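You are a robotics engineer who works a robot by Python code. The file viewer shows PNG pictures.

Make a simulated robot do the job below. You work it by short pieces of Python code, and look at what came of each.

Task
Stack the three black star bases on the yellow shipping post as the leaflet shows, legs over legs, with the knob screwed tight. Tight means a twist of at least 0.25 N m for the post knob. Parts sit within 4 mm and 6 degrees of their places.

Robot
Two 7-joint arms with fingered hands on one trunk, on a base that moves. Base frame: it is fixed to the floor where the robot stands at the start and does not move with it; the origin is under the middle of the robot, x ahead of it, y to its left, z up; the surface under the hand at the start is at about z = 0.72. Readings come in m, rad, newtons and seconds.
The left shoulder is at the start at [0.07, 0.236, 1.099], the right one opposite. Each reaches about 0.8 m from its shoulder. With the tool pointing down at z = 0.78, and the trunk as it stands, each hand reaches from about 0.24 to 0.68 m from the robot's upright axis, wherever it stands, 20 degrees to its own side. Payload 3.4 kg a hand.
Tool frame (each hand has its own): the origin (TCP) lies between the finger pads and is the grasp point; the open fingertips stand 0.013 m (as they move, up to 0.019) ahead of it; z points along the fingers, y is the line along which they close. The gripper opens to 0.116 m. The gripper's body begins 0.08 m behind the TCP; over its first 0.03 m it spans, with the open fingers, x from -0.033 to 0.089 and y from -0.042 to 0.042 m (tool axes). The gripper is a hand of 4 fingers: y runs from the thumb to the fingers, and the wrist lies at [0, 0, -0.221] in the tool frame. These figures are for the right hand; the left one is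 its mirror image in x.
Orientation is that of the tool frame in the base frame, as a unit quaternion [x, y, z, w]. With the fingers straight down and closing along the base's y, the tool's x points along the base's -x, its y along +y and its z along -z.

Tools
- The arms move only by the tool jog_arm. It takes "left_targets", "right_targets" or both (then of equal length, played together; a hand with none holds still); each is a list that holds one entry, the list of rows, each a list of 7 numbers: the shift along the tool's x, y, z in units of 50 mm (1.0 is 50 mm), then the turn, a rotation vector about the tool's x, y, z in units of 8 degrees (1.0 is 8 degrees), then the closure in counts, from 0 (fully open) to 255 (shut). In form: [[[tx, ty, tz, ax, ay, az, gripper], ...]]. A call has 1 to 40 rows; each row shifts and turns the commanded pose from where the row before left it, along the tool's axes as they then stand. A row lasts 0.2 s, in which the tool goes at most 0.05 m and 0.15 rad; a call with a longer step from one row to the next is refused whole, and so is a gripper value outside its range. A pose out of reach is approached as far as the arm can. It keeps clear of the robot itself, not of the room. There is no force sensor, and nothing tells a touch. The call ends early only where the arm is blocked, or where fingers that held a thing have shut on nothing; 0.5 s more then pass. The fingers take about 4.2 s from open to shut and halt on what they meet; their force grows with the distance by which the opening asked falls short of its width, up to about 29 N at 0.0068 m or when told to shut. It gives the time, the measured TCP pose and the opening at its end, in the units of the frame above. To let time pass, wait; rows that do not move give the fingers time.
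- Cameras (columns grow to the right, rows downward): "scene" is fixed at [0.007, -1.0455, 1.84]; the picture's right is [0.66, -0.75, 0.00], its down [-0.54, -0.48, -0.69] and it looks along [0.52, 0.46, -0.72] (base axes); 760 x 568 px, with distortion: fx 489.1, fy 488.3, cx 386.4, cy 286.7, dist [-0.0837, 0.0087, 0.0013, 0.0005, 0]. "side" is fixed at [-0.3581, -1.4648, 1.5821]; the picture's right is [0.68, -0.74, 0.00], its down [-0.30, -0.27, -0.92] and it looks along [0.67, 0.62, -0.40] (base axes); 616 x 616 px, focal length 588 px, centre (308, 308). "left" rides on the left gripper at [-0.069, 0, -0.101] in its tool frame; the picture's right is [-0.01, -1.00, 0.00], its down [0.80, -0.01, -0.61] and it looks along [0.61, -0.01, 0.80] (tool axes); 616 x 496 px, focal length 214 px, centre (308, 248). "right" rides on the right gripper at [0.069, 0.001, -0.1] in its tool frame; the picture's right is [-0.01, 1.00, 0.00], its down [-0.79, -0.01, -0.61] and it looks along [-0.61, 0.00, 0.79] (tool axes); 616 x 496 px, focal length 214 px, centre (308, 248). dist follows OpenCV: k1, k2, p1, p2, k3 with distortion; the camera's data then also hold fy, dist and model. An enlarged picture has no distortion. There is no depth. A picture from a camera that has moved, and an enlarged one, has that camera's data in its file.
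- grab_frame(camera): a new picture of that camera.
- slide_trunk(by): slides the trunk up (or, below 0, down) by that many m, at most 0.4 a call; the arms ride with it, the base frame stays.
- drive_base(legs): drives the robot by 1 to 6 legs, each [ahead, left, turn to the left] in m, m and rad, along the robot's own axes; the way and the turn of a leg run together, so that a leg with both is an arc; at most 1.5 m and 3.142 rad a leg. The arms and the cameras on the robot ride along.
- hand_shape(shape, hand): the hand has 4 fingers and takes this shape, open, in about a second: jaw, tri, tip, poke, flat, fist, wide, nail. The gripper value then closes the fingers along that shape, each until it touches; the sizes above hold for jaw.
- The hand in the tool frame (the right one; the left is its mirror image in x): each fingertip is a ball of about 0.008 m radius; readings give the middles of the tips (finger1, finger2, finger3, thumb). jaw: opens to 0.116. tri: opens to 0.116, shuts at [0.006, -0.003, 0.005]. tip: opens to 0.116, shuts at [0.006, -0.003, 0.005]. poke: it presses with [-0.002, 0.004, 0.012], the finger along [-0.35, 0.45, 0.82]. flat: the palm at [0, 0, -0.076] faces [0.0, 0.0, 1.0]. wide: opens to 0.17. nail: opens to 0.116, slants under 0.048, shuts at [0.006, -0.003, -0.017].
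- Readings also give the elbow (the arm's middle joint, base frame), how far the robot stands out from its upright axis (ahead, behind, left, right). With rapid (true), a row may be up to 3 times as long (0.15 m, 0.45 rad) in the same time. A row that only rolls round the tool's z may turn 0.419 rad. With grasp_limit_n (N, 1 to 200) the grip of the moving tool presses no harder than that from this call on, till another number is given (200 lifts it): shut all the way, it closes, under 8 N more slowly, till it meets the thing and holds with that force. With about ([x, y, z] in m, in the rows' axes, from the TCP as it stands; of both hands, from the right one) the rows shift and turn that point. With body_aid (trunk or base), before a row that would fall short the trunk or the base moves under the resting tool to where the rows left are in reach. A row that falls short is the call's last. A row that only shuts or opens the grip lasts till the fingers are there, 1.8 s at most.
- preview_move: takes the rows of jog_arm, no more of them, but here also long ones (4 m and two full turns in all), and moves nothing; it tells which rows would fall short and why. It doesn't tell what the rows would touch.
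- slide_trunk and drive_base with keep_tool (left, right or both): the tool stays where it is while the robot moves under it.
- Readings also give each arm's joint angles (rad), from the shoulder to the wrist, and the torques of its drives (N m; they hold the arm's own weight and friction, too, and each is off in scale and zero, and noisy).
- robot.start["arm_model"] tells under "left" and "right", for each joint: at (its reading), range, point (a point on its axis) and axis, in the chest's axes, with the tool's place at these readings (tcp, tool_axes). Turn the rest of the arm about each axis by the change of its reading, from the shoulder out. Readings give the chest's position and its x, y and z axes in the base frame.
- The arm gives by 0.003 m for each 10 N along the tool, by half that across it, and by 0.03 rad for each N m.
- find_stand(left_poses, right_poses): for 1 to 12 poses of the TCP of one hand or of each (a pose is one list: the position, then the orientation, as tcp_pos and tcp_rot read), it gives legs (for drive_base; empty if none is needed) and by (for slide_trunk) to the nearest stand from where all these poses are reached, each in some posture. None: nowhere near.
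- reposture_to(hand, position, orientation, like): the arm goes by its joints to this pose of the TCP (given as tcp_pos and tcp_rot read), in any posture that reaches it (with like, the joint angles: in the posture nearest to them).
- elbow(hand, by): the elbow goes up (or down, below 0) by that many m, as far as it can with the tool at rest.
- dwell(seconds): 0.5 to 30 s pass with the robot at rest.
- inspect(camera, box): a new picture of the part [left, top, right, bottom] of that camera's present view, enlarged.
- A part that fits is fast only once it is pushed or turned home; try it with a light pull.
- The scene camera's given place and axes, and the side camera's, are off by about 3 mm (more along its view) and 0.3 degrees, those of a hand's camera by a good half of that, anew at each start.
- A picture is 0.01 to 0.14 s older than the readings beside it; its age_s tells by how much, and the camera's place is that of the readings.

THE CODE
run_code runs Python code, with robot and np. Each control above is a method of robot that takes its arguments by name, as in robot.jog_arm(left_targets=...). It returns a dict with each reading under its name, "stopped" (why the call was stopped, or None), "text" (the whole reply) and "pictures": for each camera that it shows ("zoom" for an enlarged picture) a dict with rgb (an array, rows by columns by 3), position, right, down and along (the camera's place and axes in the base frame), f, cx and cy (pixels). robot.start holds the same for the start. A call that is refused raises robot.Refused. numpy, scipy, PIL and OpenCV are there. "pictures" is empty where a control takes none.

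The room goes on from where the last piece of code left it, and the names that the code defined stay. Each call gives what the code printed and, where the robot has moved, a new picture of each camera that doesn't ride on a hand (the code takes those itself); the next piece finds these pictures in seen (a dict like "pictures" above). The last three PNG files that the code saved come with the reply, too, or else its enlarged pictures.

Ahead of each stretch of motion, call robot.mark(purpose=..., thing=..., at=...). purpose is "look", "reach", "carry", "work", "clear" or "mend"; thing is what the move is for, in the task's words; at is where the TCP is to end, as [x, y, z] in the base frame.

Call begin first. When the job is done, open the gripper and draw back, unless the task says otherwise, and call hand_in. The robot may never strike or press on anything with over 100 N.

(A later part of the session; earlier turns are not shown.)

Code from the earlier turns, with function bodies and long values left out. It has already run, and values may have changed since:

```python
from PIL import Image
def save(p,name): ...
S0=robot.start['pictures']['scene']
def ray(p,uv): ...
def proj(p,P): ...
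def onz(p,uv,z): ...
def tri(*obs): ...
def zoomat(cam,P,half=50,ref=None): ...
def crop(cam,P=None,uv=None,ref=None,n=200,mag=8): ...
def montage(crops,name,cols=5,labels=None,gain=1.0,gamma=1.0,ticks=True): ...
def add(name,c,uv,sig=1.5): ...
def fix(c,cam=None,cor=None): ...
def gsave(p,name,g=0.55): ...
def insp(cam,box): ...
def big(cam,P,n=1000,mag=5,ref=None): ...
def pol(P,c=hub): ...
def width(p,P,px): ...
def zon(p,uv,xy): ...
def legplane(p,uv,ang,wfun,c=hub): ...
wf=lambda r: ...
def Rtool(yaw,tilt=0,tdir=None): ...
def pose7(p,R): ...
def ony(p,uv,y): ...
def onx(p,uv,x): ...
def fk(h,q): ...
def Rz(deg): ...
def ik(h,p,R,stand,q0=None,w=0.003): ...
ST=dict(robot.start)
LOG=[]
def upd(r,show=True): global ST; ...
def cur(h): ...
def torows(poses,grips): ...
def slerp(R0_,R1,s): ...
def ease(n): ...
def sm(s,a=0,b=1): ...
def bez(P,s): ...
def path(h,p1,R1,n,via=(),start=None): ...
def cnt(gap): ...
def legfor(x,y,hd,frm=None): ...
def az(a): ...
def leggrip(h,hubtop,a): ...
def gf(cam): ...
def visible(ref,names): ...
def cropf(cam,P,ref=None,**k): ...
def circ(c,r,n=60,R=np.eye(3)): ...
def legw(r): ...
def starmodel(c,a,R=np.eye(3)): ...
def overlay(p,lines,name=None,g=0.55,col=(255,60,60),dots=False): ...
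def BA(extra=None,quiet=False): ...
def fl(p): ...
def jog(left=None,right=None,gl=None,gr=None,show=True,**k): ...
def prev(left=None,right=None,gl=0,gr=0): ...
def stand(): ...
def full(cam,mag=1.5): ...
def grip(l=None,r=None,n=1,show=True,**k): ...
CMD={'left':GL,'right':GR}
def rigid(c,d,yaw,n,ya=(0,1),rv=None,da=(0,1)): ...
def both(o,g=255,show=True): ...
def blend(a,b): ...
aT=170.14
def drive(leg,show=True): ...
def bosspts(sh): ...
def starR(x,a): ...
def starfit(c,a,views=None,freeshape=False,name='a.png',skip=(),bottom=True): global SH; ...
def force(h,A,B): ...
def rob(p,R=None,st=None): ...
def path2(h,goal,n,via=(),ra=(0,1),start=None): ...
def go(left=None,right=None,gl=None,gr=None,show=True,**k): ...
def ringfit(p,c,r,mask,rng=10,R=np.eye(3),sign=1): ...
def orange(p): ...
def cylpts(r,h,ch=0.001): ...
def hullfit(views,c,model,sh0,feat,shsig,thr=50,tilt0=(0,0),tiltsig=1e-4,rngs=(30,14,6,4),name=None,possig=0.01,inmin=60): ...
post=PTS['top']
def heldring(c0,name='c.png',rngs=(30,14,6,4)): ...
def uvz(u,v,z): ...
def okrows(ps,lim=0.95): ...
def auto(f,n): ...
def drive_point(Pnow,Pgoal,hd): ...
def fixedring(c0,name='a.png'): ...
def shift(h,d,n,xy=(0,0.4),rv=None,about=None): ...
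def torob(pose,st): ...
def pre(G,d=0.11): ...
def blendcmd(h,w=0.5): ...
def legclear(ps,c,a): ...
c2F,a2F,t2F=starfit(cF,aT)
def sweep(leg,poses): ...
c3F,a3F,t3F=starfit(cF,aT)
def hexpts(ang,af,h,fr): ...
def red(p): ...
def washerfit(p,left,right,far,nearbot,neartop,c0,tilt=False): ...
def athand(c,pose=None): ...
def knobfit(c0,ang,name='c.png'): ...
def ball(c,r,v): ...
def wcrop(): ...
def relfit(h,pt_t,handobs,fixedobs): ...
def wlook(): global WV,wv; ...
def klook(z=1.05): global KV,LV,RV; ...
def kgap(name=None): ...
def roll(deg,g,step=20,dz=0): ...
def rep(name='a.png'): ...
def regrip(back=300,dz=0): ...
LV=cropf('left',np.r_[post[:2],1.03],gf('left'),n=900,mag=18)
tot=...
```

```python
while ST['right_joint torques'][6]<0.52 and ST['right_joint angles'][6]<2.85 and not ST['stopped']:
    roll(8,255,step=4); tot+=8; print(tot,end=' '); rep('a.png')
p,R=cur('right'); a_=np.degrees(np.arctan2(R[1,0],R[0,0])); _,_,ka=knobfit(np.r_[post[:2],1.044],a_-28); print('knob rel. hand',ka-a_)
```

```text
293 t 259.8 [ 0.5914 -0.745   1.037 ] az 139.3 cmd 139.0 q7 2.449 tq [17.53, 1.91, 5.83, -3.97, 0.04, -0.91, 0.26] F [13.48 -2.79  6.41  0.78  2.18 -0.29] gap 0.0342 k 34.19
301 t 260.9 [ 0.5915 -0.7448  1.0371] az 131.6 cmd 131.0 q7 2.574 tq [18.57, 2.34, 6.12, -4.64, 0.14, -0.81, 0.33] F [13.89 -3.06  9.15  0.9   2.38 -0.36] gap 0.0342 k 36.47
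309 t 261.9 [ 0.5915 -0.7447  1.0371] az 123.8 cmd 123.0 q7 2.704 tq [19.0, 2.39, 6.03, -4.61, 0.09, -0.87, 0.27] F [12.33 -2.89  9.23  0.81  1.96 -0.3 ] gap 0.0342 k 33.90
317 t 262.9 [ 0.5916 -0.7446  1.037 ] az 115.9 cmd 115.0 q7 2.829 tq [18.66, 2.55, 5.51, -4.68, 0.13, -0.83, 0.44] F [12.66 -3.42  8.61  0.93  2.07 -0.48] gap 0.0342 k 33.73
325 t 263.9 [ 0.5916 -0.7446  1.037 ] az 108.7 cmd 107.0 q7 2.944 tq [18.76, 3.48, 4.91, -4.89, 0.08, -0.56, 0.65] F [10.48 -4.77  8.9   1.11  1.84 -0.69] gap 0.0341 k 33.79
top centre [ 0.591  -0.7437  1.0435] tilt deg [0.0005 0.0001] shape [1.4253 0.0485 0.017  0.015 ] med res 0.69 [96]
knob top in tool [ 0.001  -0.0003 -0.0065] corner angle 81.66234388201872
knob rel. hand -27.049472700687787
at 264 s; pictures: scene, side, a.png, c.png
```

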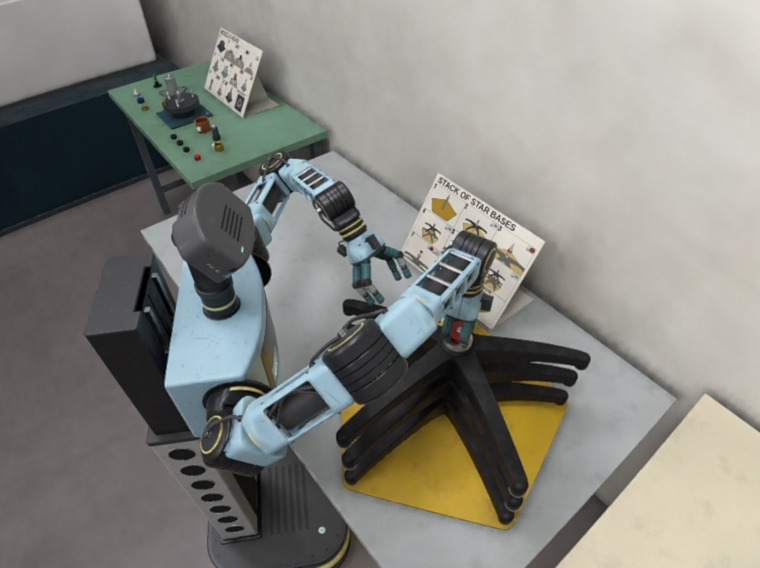

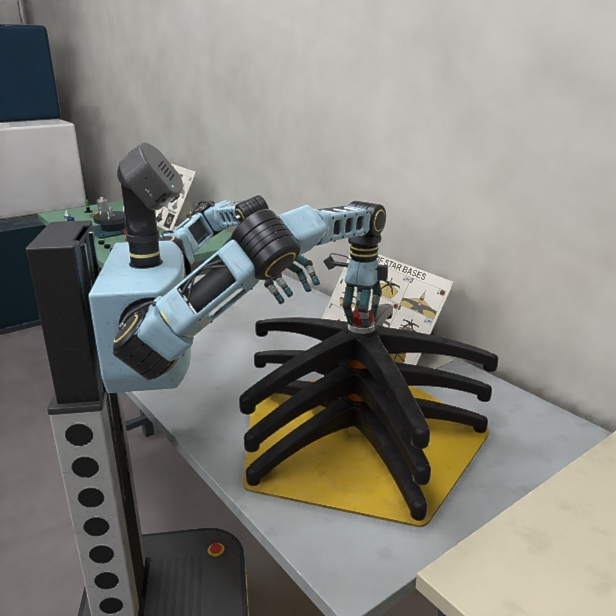

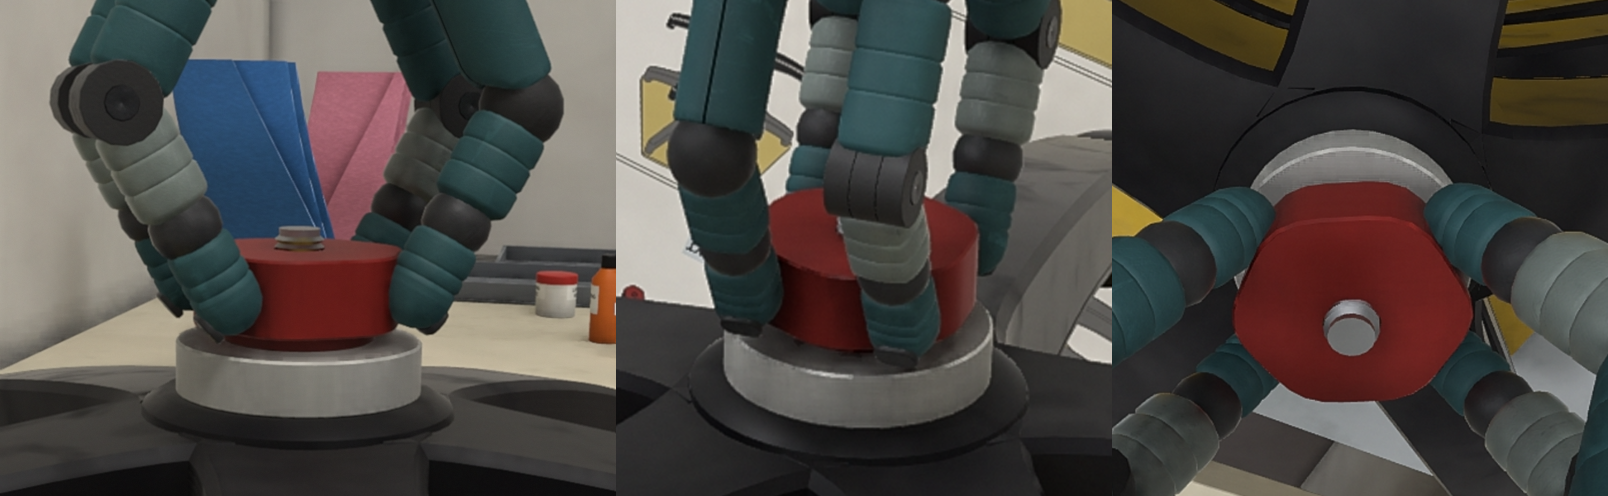

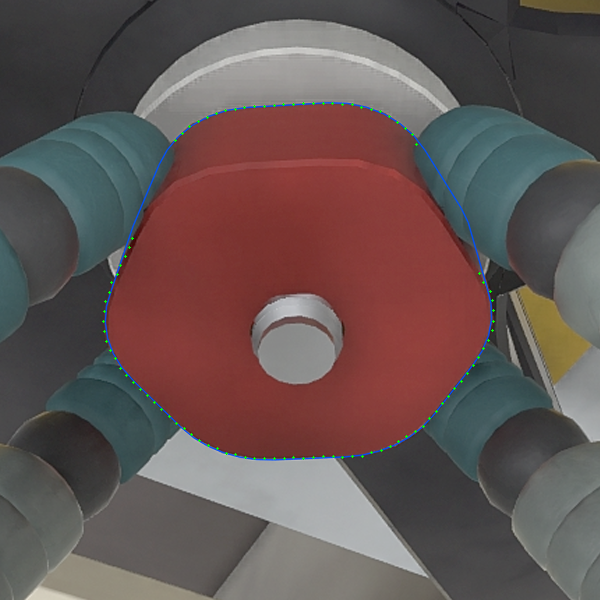

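```python
r3=starfit(c3F,168.0,name='a.png'); r3=starfit(r3[0],r3[1],name='a.png')
r2=starfit(c2F,a2F,name='b.png')
r1=starfit(np.r_[post[:2],0.8323],aT,name='c.png')
```

```text
hub [ 0.5908 -0.7454  1.0081] angle 168.23 tilt deg [ 0.0242 -0.0281] rms 0.74 n 388 sd [0.0001 0.     0.0001 0.0002 0.0002 0.0001]
hub [ 0.5909 -0.7453  1.008 ] angle 168.23 tilt deg [ 0.0227 -0.0375] rms 0.80 n 387 sd [0.0001 0.     0.0001 0.0002 0.0002 0.0001]
hub [ 0.5911 -0.7447  0.9202] angle 170.23 tilt deg [-0.0014 -0.0215] rms 0.92 n 327 sd [0.0001 0.0001 0.0001 0.0002 0.0002 0.0002]
hub [ 0.592  -0.7452  0.8318] angle 170.06 tilt deg [ 0.0423 -0.0468] rms 1.23 n 234 sd [0.0001 0.0001 0.0001 0.0005 0.0003 0.0003]
at 264 s; pictures: a.png, b.png, c.png
```

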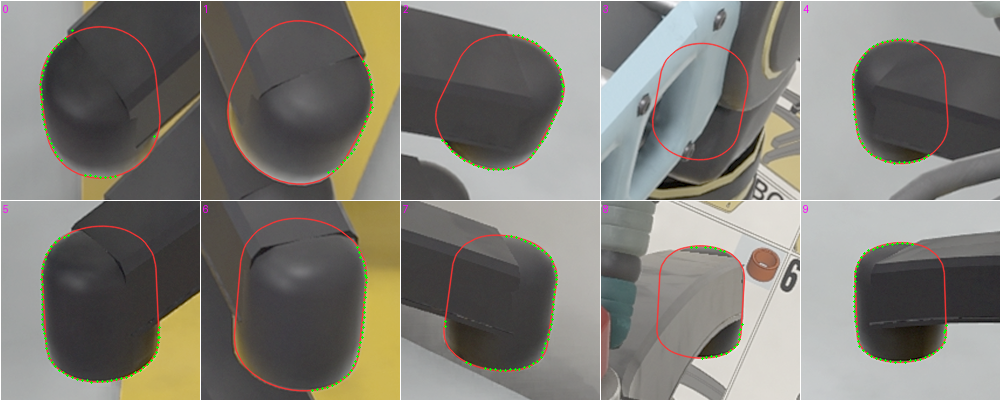

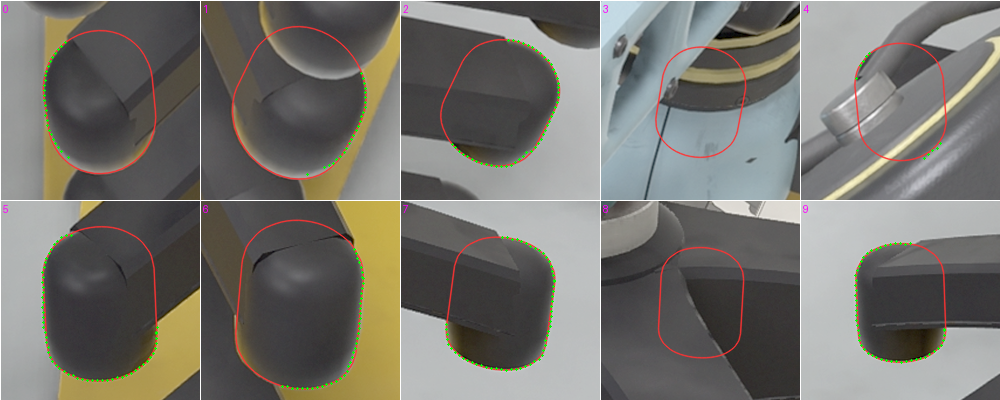

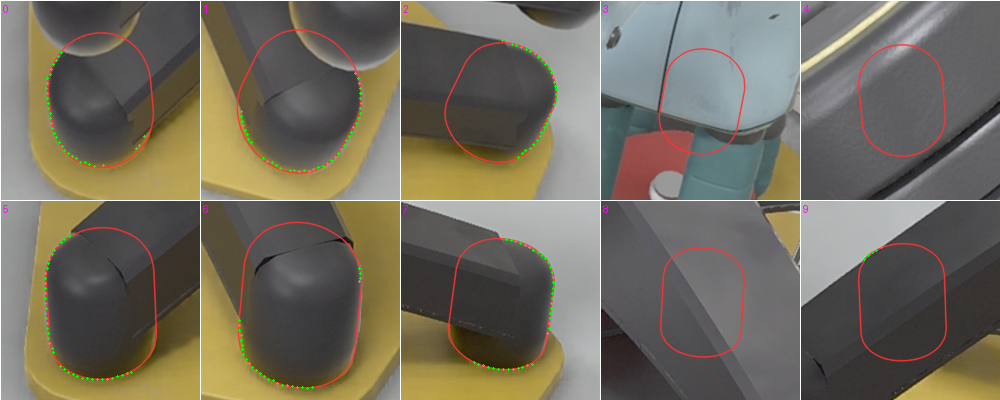

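```python
regrip(back=63,dz=-0.0015); rep('b.png')
def kang(guess):
    p,R=cur('right'); Rr=gf('right'); kv=cropf('right',np.r_[post[:2],1.038],Rr,mag=4,n=600)
    import io,contextlib
    with contextlib.redirect_stdout(io.StringIO()):
        c_,t_,sh=hullfit([athand(kv)],np.r_[post[:2],1.044],hexpts,[np.radians(guess),0.0485,0.017,0.015],red,[0.1,1e-6,1e-6,1e-6],rngs=(25,10,6,4))
    print('   knob angle %.1f'%np.degrees(sh[0]),'in tool',R.T@(c_-p)); return np.degrees(sh[0])
ka=kang(81)
grip(r=255,show=False); rep('a.png'); ka=kang(ka)
for i in range(4):
    roll(2.5,255,step=1.3); rep('a.png'); ka=kang(ka)
    if ST['right_joint torques'][6]>0.8 or ST['stopped']: break
r3=starfit(r3[0],r3[1],name=None)
```

```text
t 266.3 [ 0.5918 -0.745   1.0416] az 170.4 cmd 170.0 q7 1.941 tq [14.04, 1.51, 4.79, -2.28, -0.13, -0.05, -0.04] F [13.22 -4.22  1.    0.87  2.92  0.01] gap 0.0547 k 33.87
   knob angle 80.7 in tool [ 0.0018 -0.0011 -0.0025]
t 268.5 [ 0.5917 -0.7452  1.0393] az 170.4 cmd 170.0 q7 1.941 tq [16.65, 2.23, 5.81, -2.27, 0.16, 0.09, 0.07] F [ 5.21 -2.13  4.41  0.64  1.35 -0.1 ] gap 0.0355 k 33.65
   knob angle 80.2 in tool [ 0.002  -0.0006 -0.0033]
t 269.2 [ 0.5917 -0.7452  1.0394] az 168.4 cmd 167.5 q7 1.97 tq [16.6, 2.1, 5.47, -3.53, 0.02, -0.24, 0.41] F [13.04 -3.37  5.84  0.81  2.72 -0.44] gap 0.0349 k 33.59
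   knob angle 79.6 in tool [ 0.0019 -0.0006 -0.0033]
t 270.1 [ 0.5917 -0.7453  1.0395] az 166.3 cmd 165.0 q7 2.005 tq [18.99, 2.75, 5.69, -4.07, -0.12, -0.41, 0.56] F [ 8.76 -2.73  8.63  0.52  1.59 -0.59] gap 0.0354 k 33.68
   knob angle 77.9 in tool [ 0.0019 -0.0005 -0.0031]
t 270.8 [ 0.5916 -0.7453  1.0394] az 164.3 cmd 162.5 q7 2.042 tq [17.34, 2.86, 5.33, -3.12, 0.27, -0.12, 0.72] F [ 5.54 -2.27  5.36  0.75  1.23 -0.75] gap 0.0354 k 33.86
   knob angle 76.6 in tool [ 0.0019 -0.0005 -0.0032]
t 271.7 [ 0.5916 -0.7453  1.0394] az 161.8 cmd 160.0 q7 2.079 tq [16.88, 2.44, 5.17, -3.81, 0.15, -0.23, 0.81] F [12.28 -3.19  6.15  0.86  2.59 -0.84] gap 0.0354 k 33.69
   knob angle 74.9 in tool [ 0.002  -0.0006 -0.0033]
hub [ 0.5909 -0.7453  1.008 ] angle 168.22 tilt deg [ 0.0246 -0.0422] rms 0.79 n 384 sd [0.0001 0.     0.0001 0.0002 0.0002 0.0001]
at 272 s; pictures: scene, side, b.png, a.png
```

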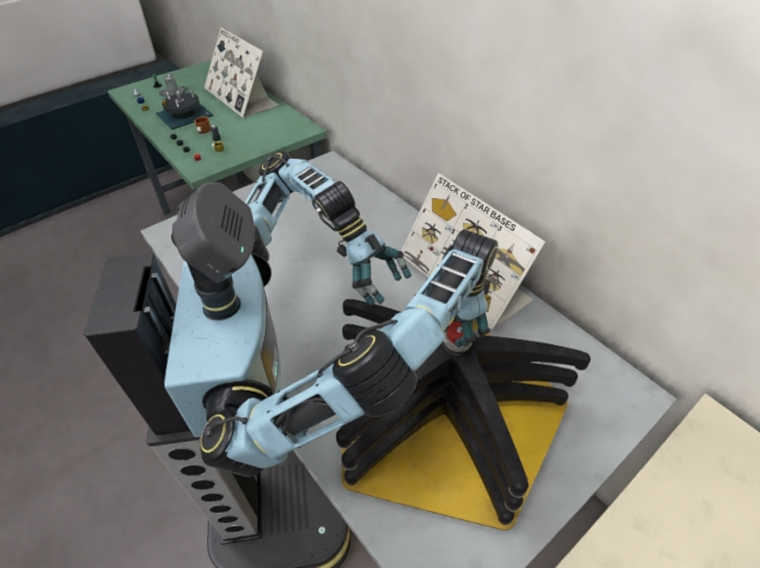

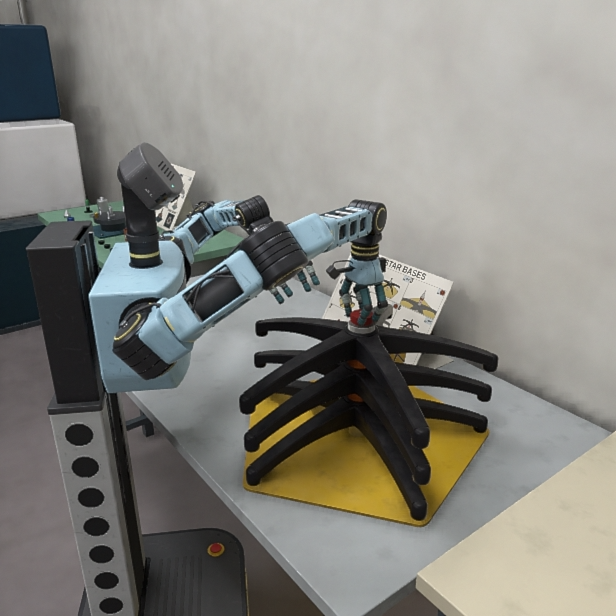

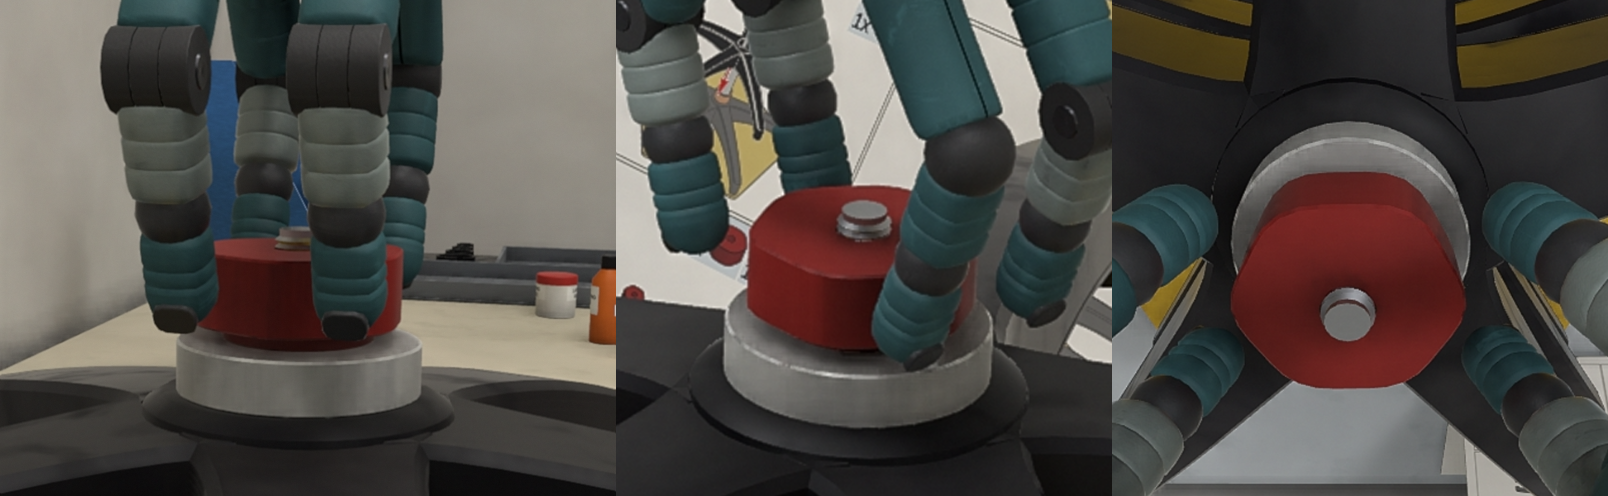

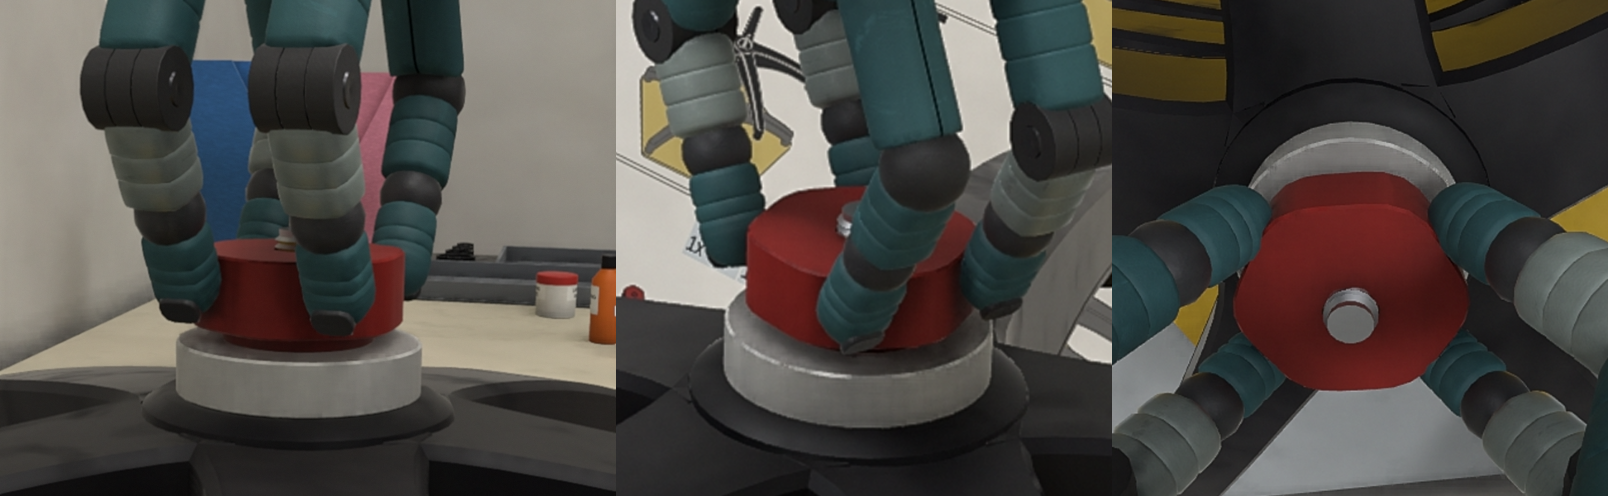

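```python
gr_=rob([0.43,-0.22,1.10]),CMD['right'][1]
gl_=rob([0.46,0.26,1.11]),CMD['left'][1]
n=11
pl=path2('left',gl_,n); pr=path2('right',gr_,n,via=[CMD['right'][0]+[0,0,0.085],CMD['right'][0]+[0,0,0.085]])
print([(round(float(np.hypot(*(b[0]-post)[:2])),3),round(float(b[0][2]),3)) for b in pr])
n=15
pl=path2('left',gl_,n); pr=path2('right',gr_,n,via=[CMD['right'][0]+[0,0,0.085],CMD['right'][0]+[0,0,0.085]])
r=prev(left=pl,right=pr); assert 'every row is in reach' in r['text'] and okrows(pr)
robot.mark(purpose='clear',thing='post knob',at=fl(gr_[0]))
grip(r=cnt(0.065),show=False); assert ST['right_finger_gap']>0.058
go(pl,pr,cnt(0.08),np.linspace(cnt(0.07),cnt(0.1),n))
r3=starfit(r3[0],r3[1],name=None); r2=starfit(r2[0],r2[1],name=None); r1=starfit(r1[0],r1[1],name=None)
BD=big('side',np.r_[post[:2],0.87],1100,4); overlay(BD,[],'a.png',g=.7)
KV=[cropf(c,np.r_[post[:2],1.03],n=600,mag=12) for c in('scene','side')]
hullfit([fix(v) for v in KV],np.r_[post[:2],1.044],hexpts,[np.radians(75),0.0485,0.0174,0.015],red,[0.1,1e-3,1e-3,1e-6],rngs=(14,6,4),name='b.png',tiltsig=0.05)
Image.fromarray(blend(S0,gf('scene'))).save('c.png')
```

```text
[(0.001, 1.042), (0.001, 1.047), (0.001, 1.06), (0.001, 1.078), (0.004, 1.096), (0.015, 1.109), (0.037, 1.115), (0.072, 1.115), (0.116, 1.111), (0.16, 1.106), (0.193, 1.102), (0.205, 1.1)]
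every row is in reach
left fingertips at the last pose, as now bent (base frame): [[0.69, -0.483, 1.093], [0.691, -0.511, 1.119], [0.787, -0.507, 1.119], [0.785, -0.48, 1.093]]
right fingertips at the last pose, as now bent (base frame): [[0.404, -0.818, 1.095], [0.439, -0.832, 1.095], [0.423, -0.875, 1.095], [0.387, -0.863, 1.096]]
t 277.0 stopped None base [0.2123, -0.4033, -0.68] chest [0.2163, -0.4043, 1.1024]
  left [ 0.7377 -0.4933  1.1094] x [ 0.03   -0.7436  0.668 ] z [ 0.0206 -0.6677 -0.7442] gap 0.08 
     q [1.705, 1.415, -1.143, 1.974, -1.152, 1.354, 1.372] tq [6.04, -1.58, 4.32, -1.45, 0.14, -0.49, 0.02] elb [0.6349, -0.0978, 1.1219]
  right [ 0.4132 -0.8467  1.099 ] x [-0.9395  0.3426  0.0043] z [-0.0036  0.0027 -1.    ] gap 0.1006 
     q [2.562, 0.778, -2.15, 1.707, -0.902, 1.681, 2.004] tq [9.82, -2.56, 5.52, -1.87, -0.06, -0.15, 0.01] elb [0.1114, -0.8456, 1.2705]
hub [ 0.5908 -0.7454  1.0081] angle 168.31 tilt deg [ 0.0227 -0.0354] rms 0.74 n 374 sd [0.0001 0.0001 0.0001 0.0002 0.0002 0.0001]
hub [ 0.5911 -0.7447  0.9202] angle 170.21 tilt deg [ 0.0147 -0.0344] rms 0.73 n 332 sd [0.0001 0.0001 0.0001 0.0002 0.0002 0.0002]
hub [ 0.5918 -0.7452  0.8318] angle 170.10 tilt deg [ 0.0324 -0.0044] rms 1.21 n 245 sd [0.0001 0.0001 0.0001 0.0004 0.0003 0.0002]
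top centre [ 0.5898 -0.743   1.0437] tilt deg [-0.6704 -1.6282] shape [1.263  0.0484 0.0174 0.015 ] med res 0.29 [0, 29]
at 277 s; pictures: scene, side, a.png, b.png, c.png
```

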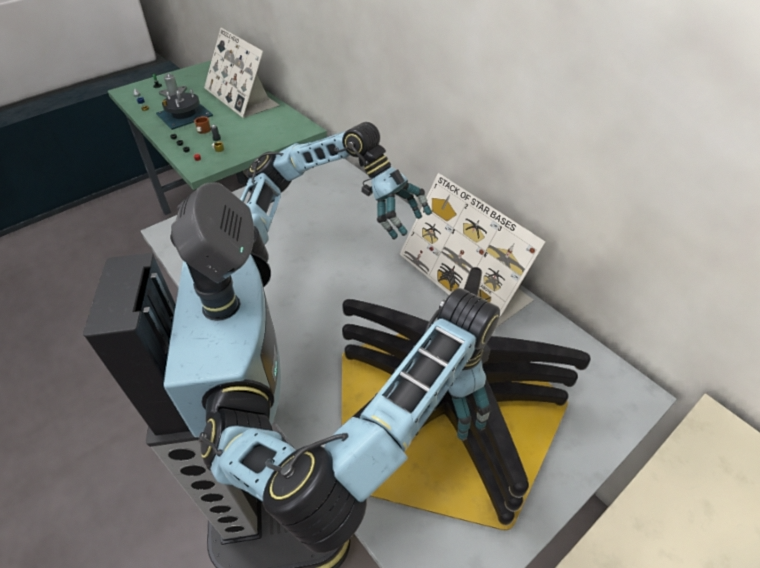

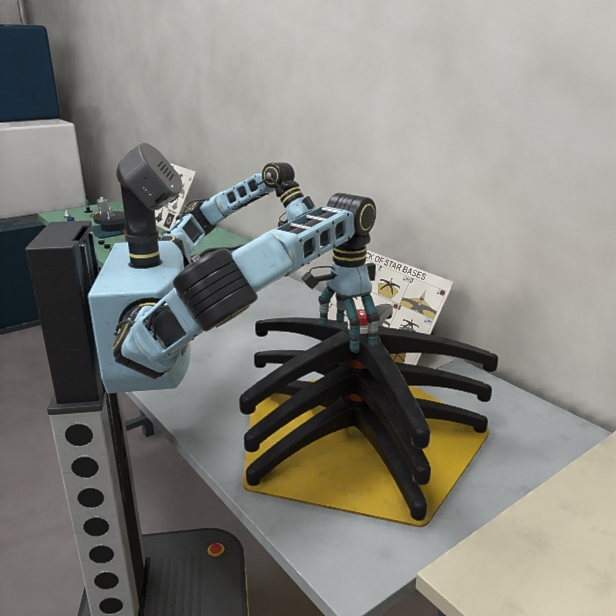

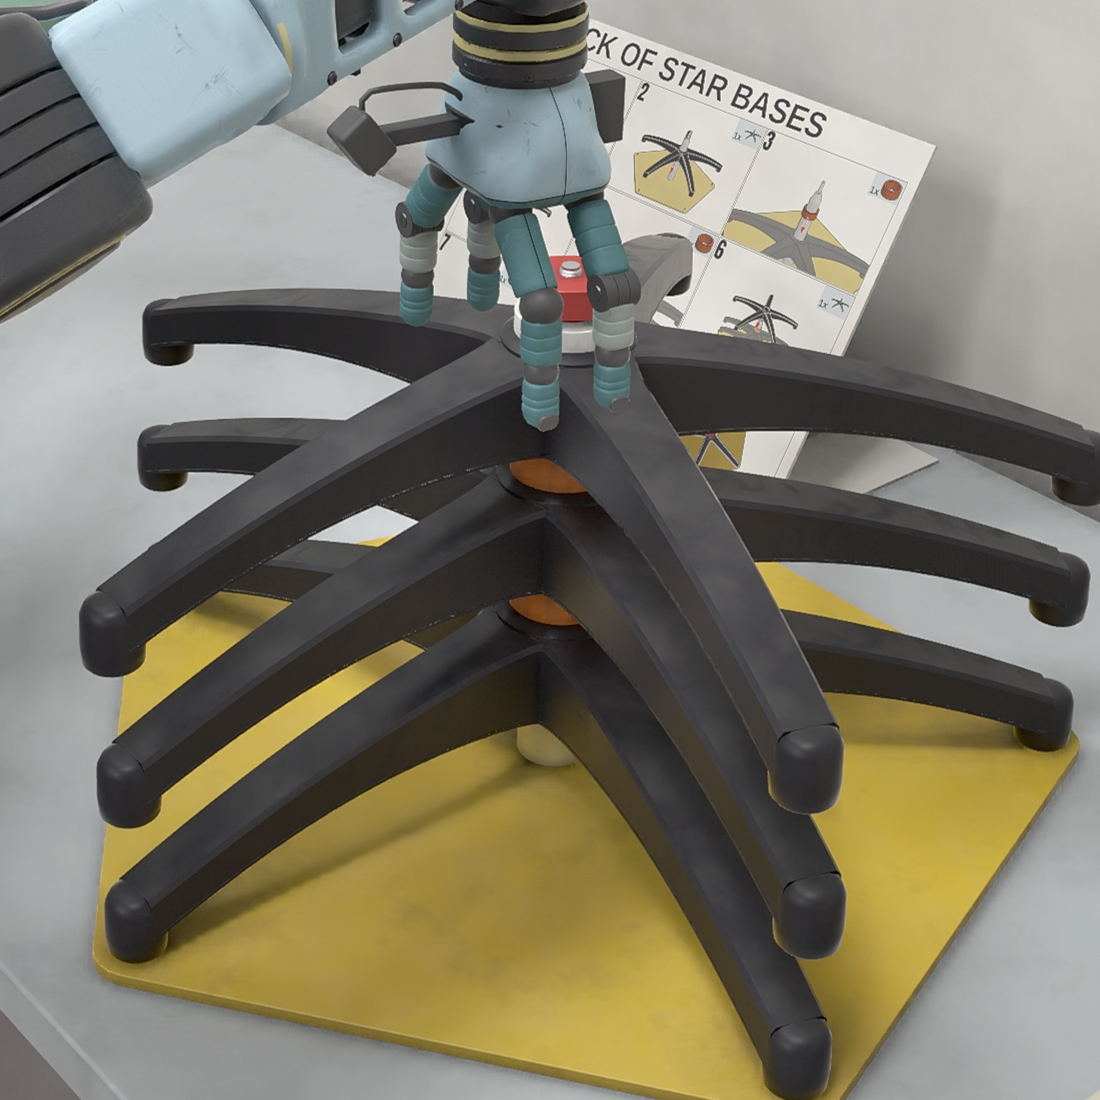

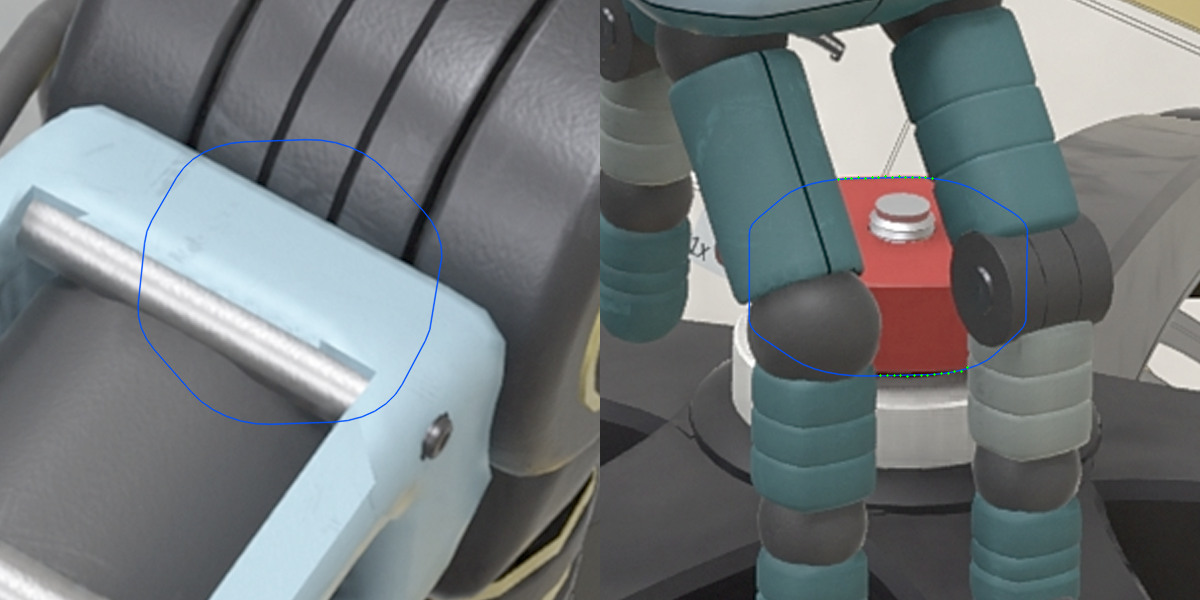

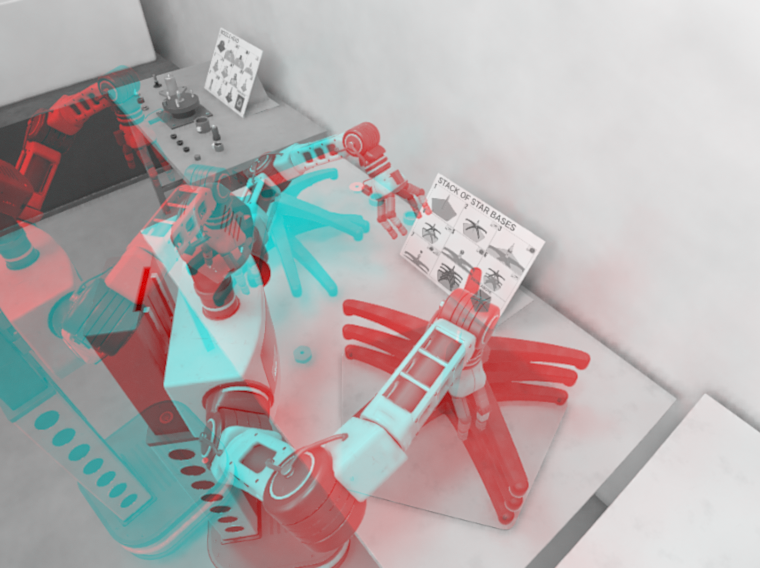

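```python
vs=[cropf(h,np.r_[post[:2],1.03],gf(h),n=600,mag=m) for h,m in(('left',10),('right',6))]
hullfit([athand(v) for v in vs],np.r_[post[:2],1.044],hexpts,[np.radians(75),0.0485,0.0174,0.015],red,[0.1,1e-3,1e-3,1e-6],rngs=(20,10,6,4))
Image.fromarray(np.hstack([overlay(v,[],g=.75)[::-1,::-1] for v in vs])).save('a.png')
print([l['stopped'] for l in LOG if l['stopped']])
```

```text
top centre [ 0.5925 -0.7456  1.0415] tilt deg [ 0.     -0.0002] shape [1.4377 0.0473 0.0182 0.015 ] med res 0.41 [51, 0]
[]
at 277 s; pictures: a.png
```

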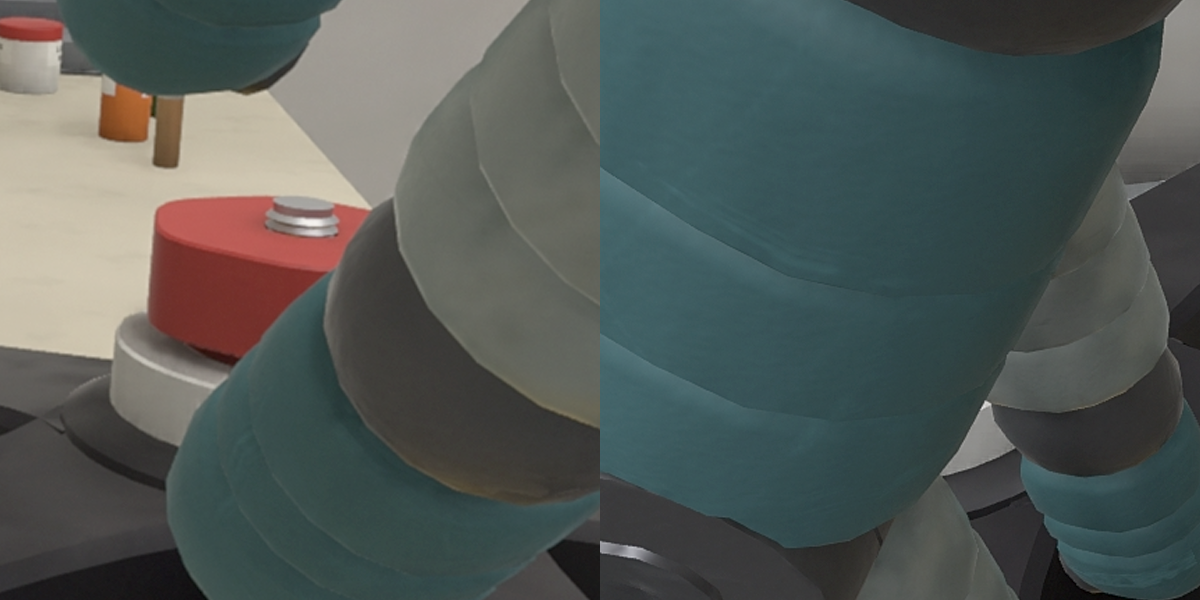

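Request:
hand_in()

```text
Handed in.
```

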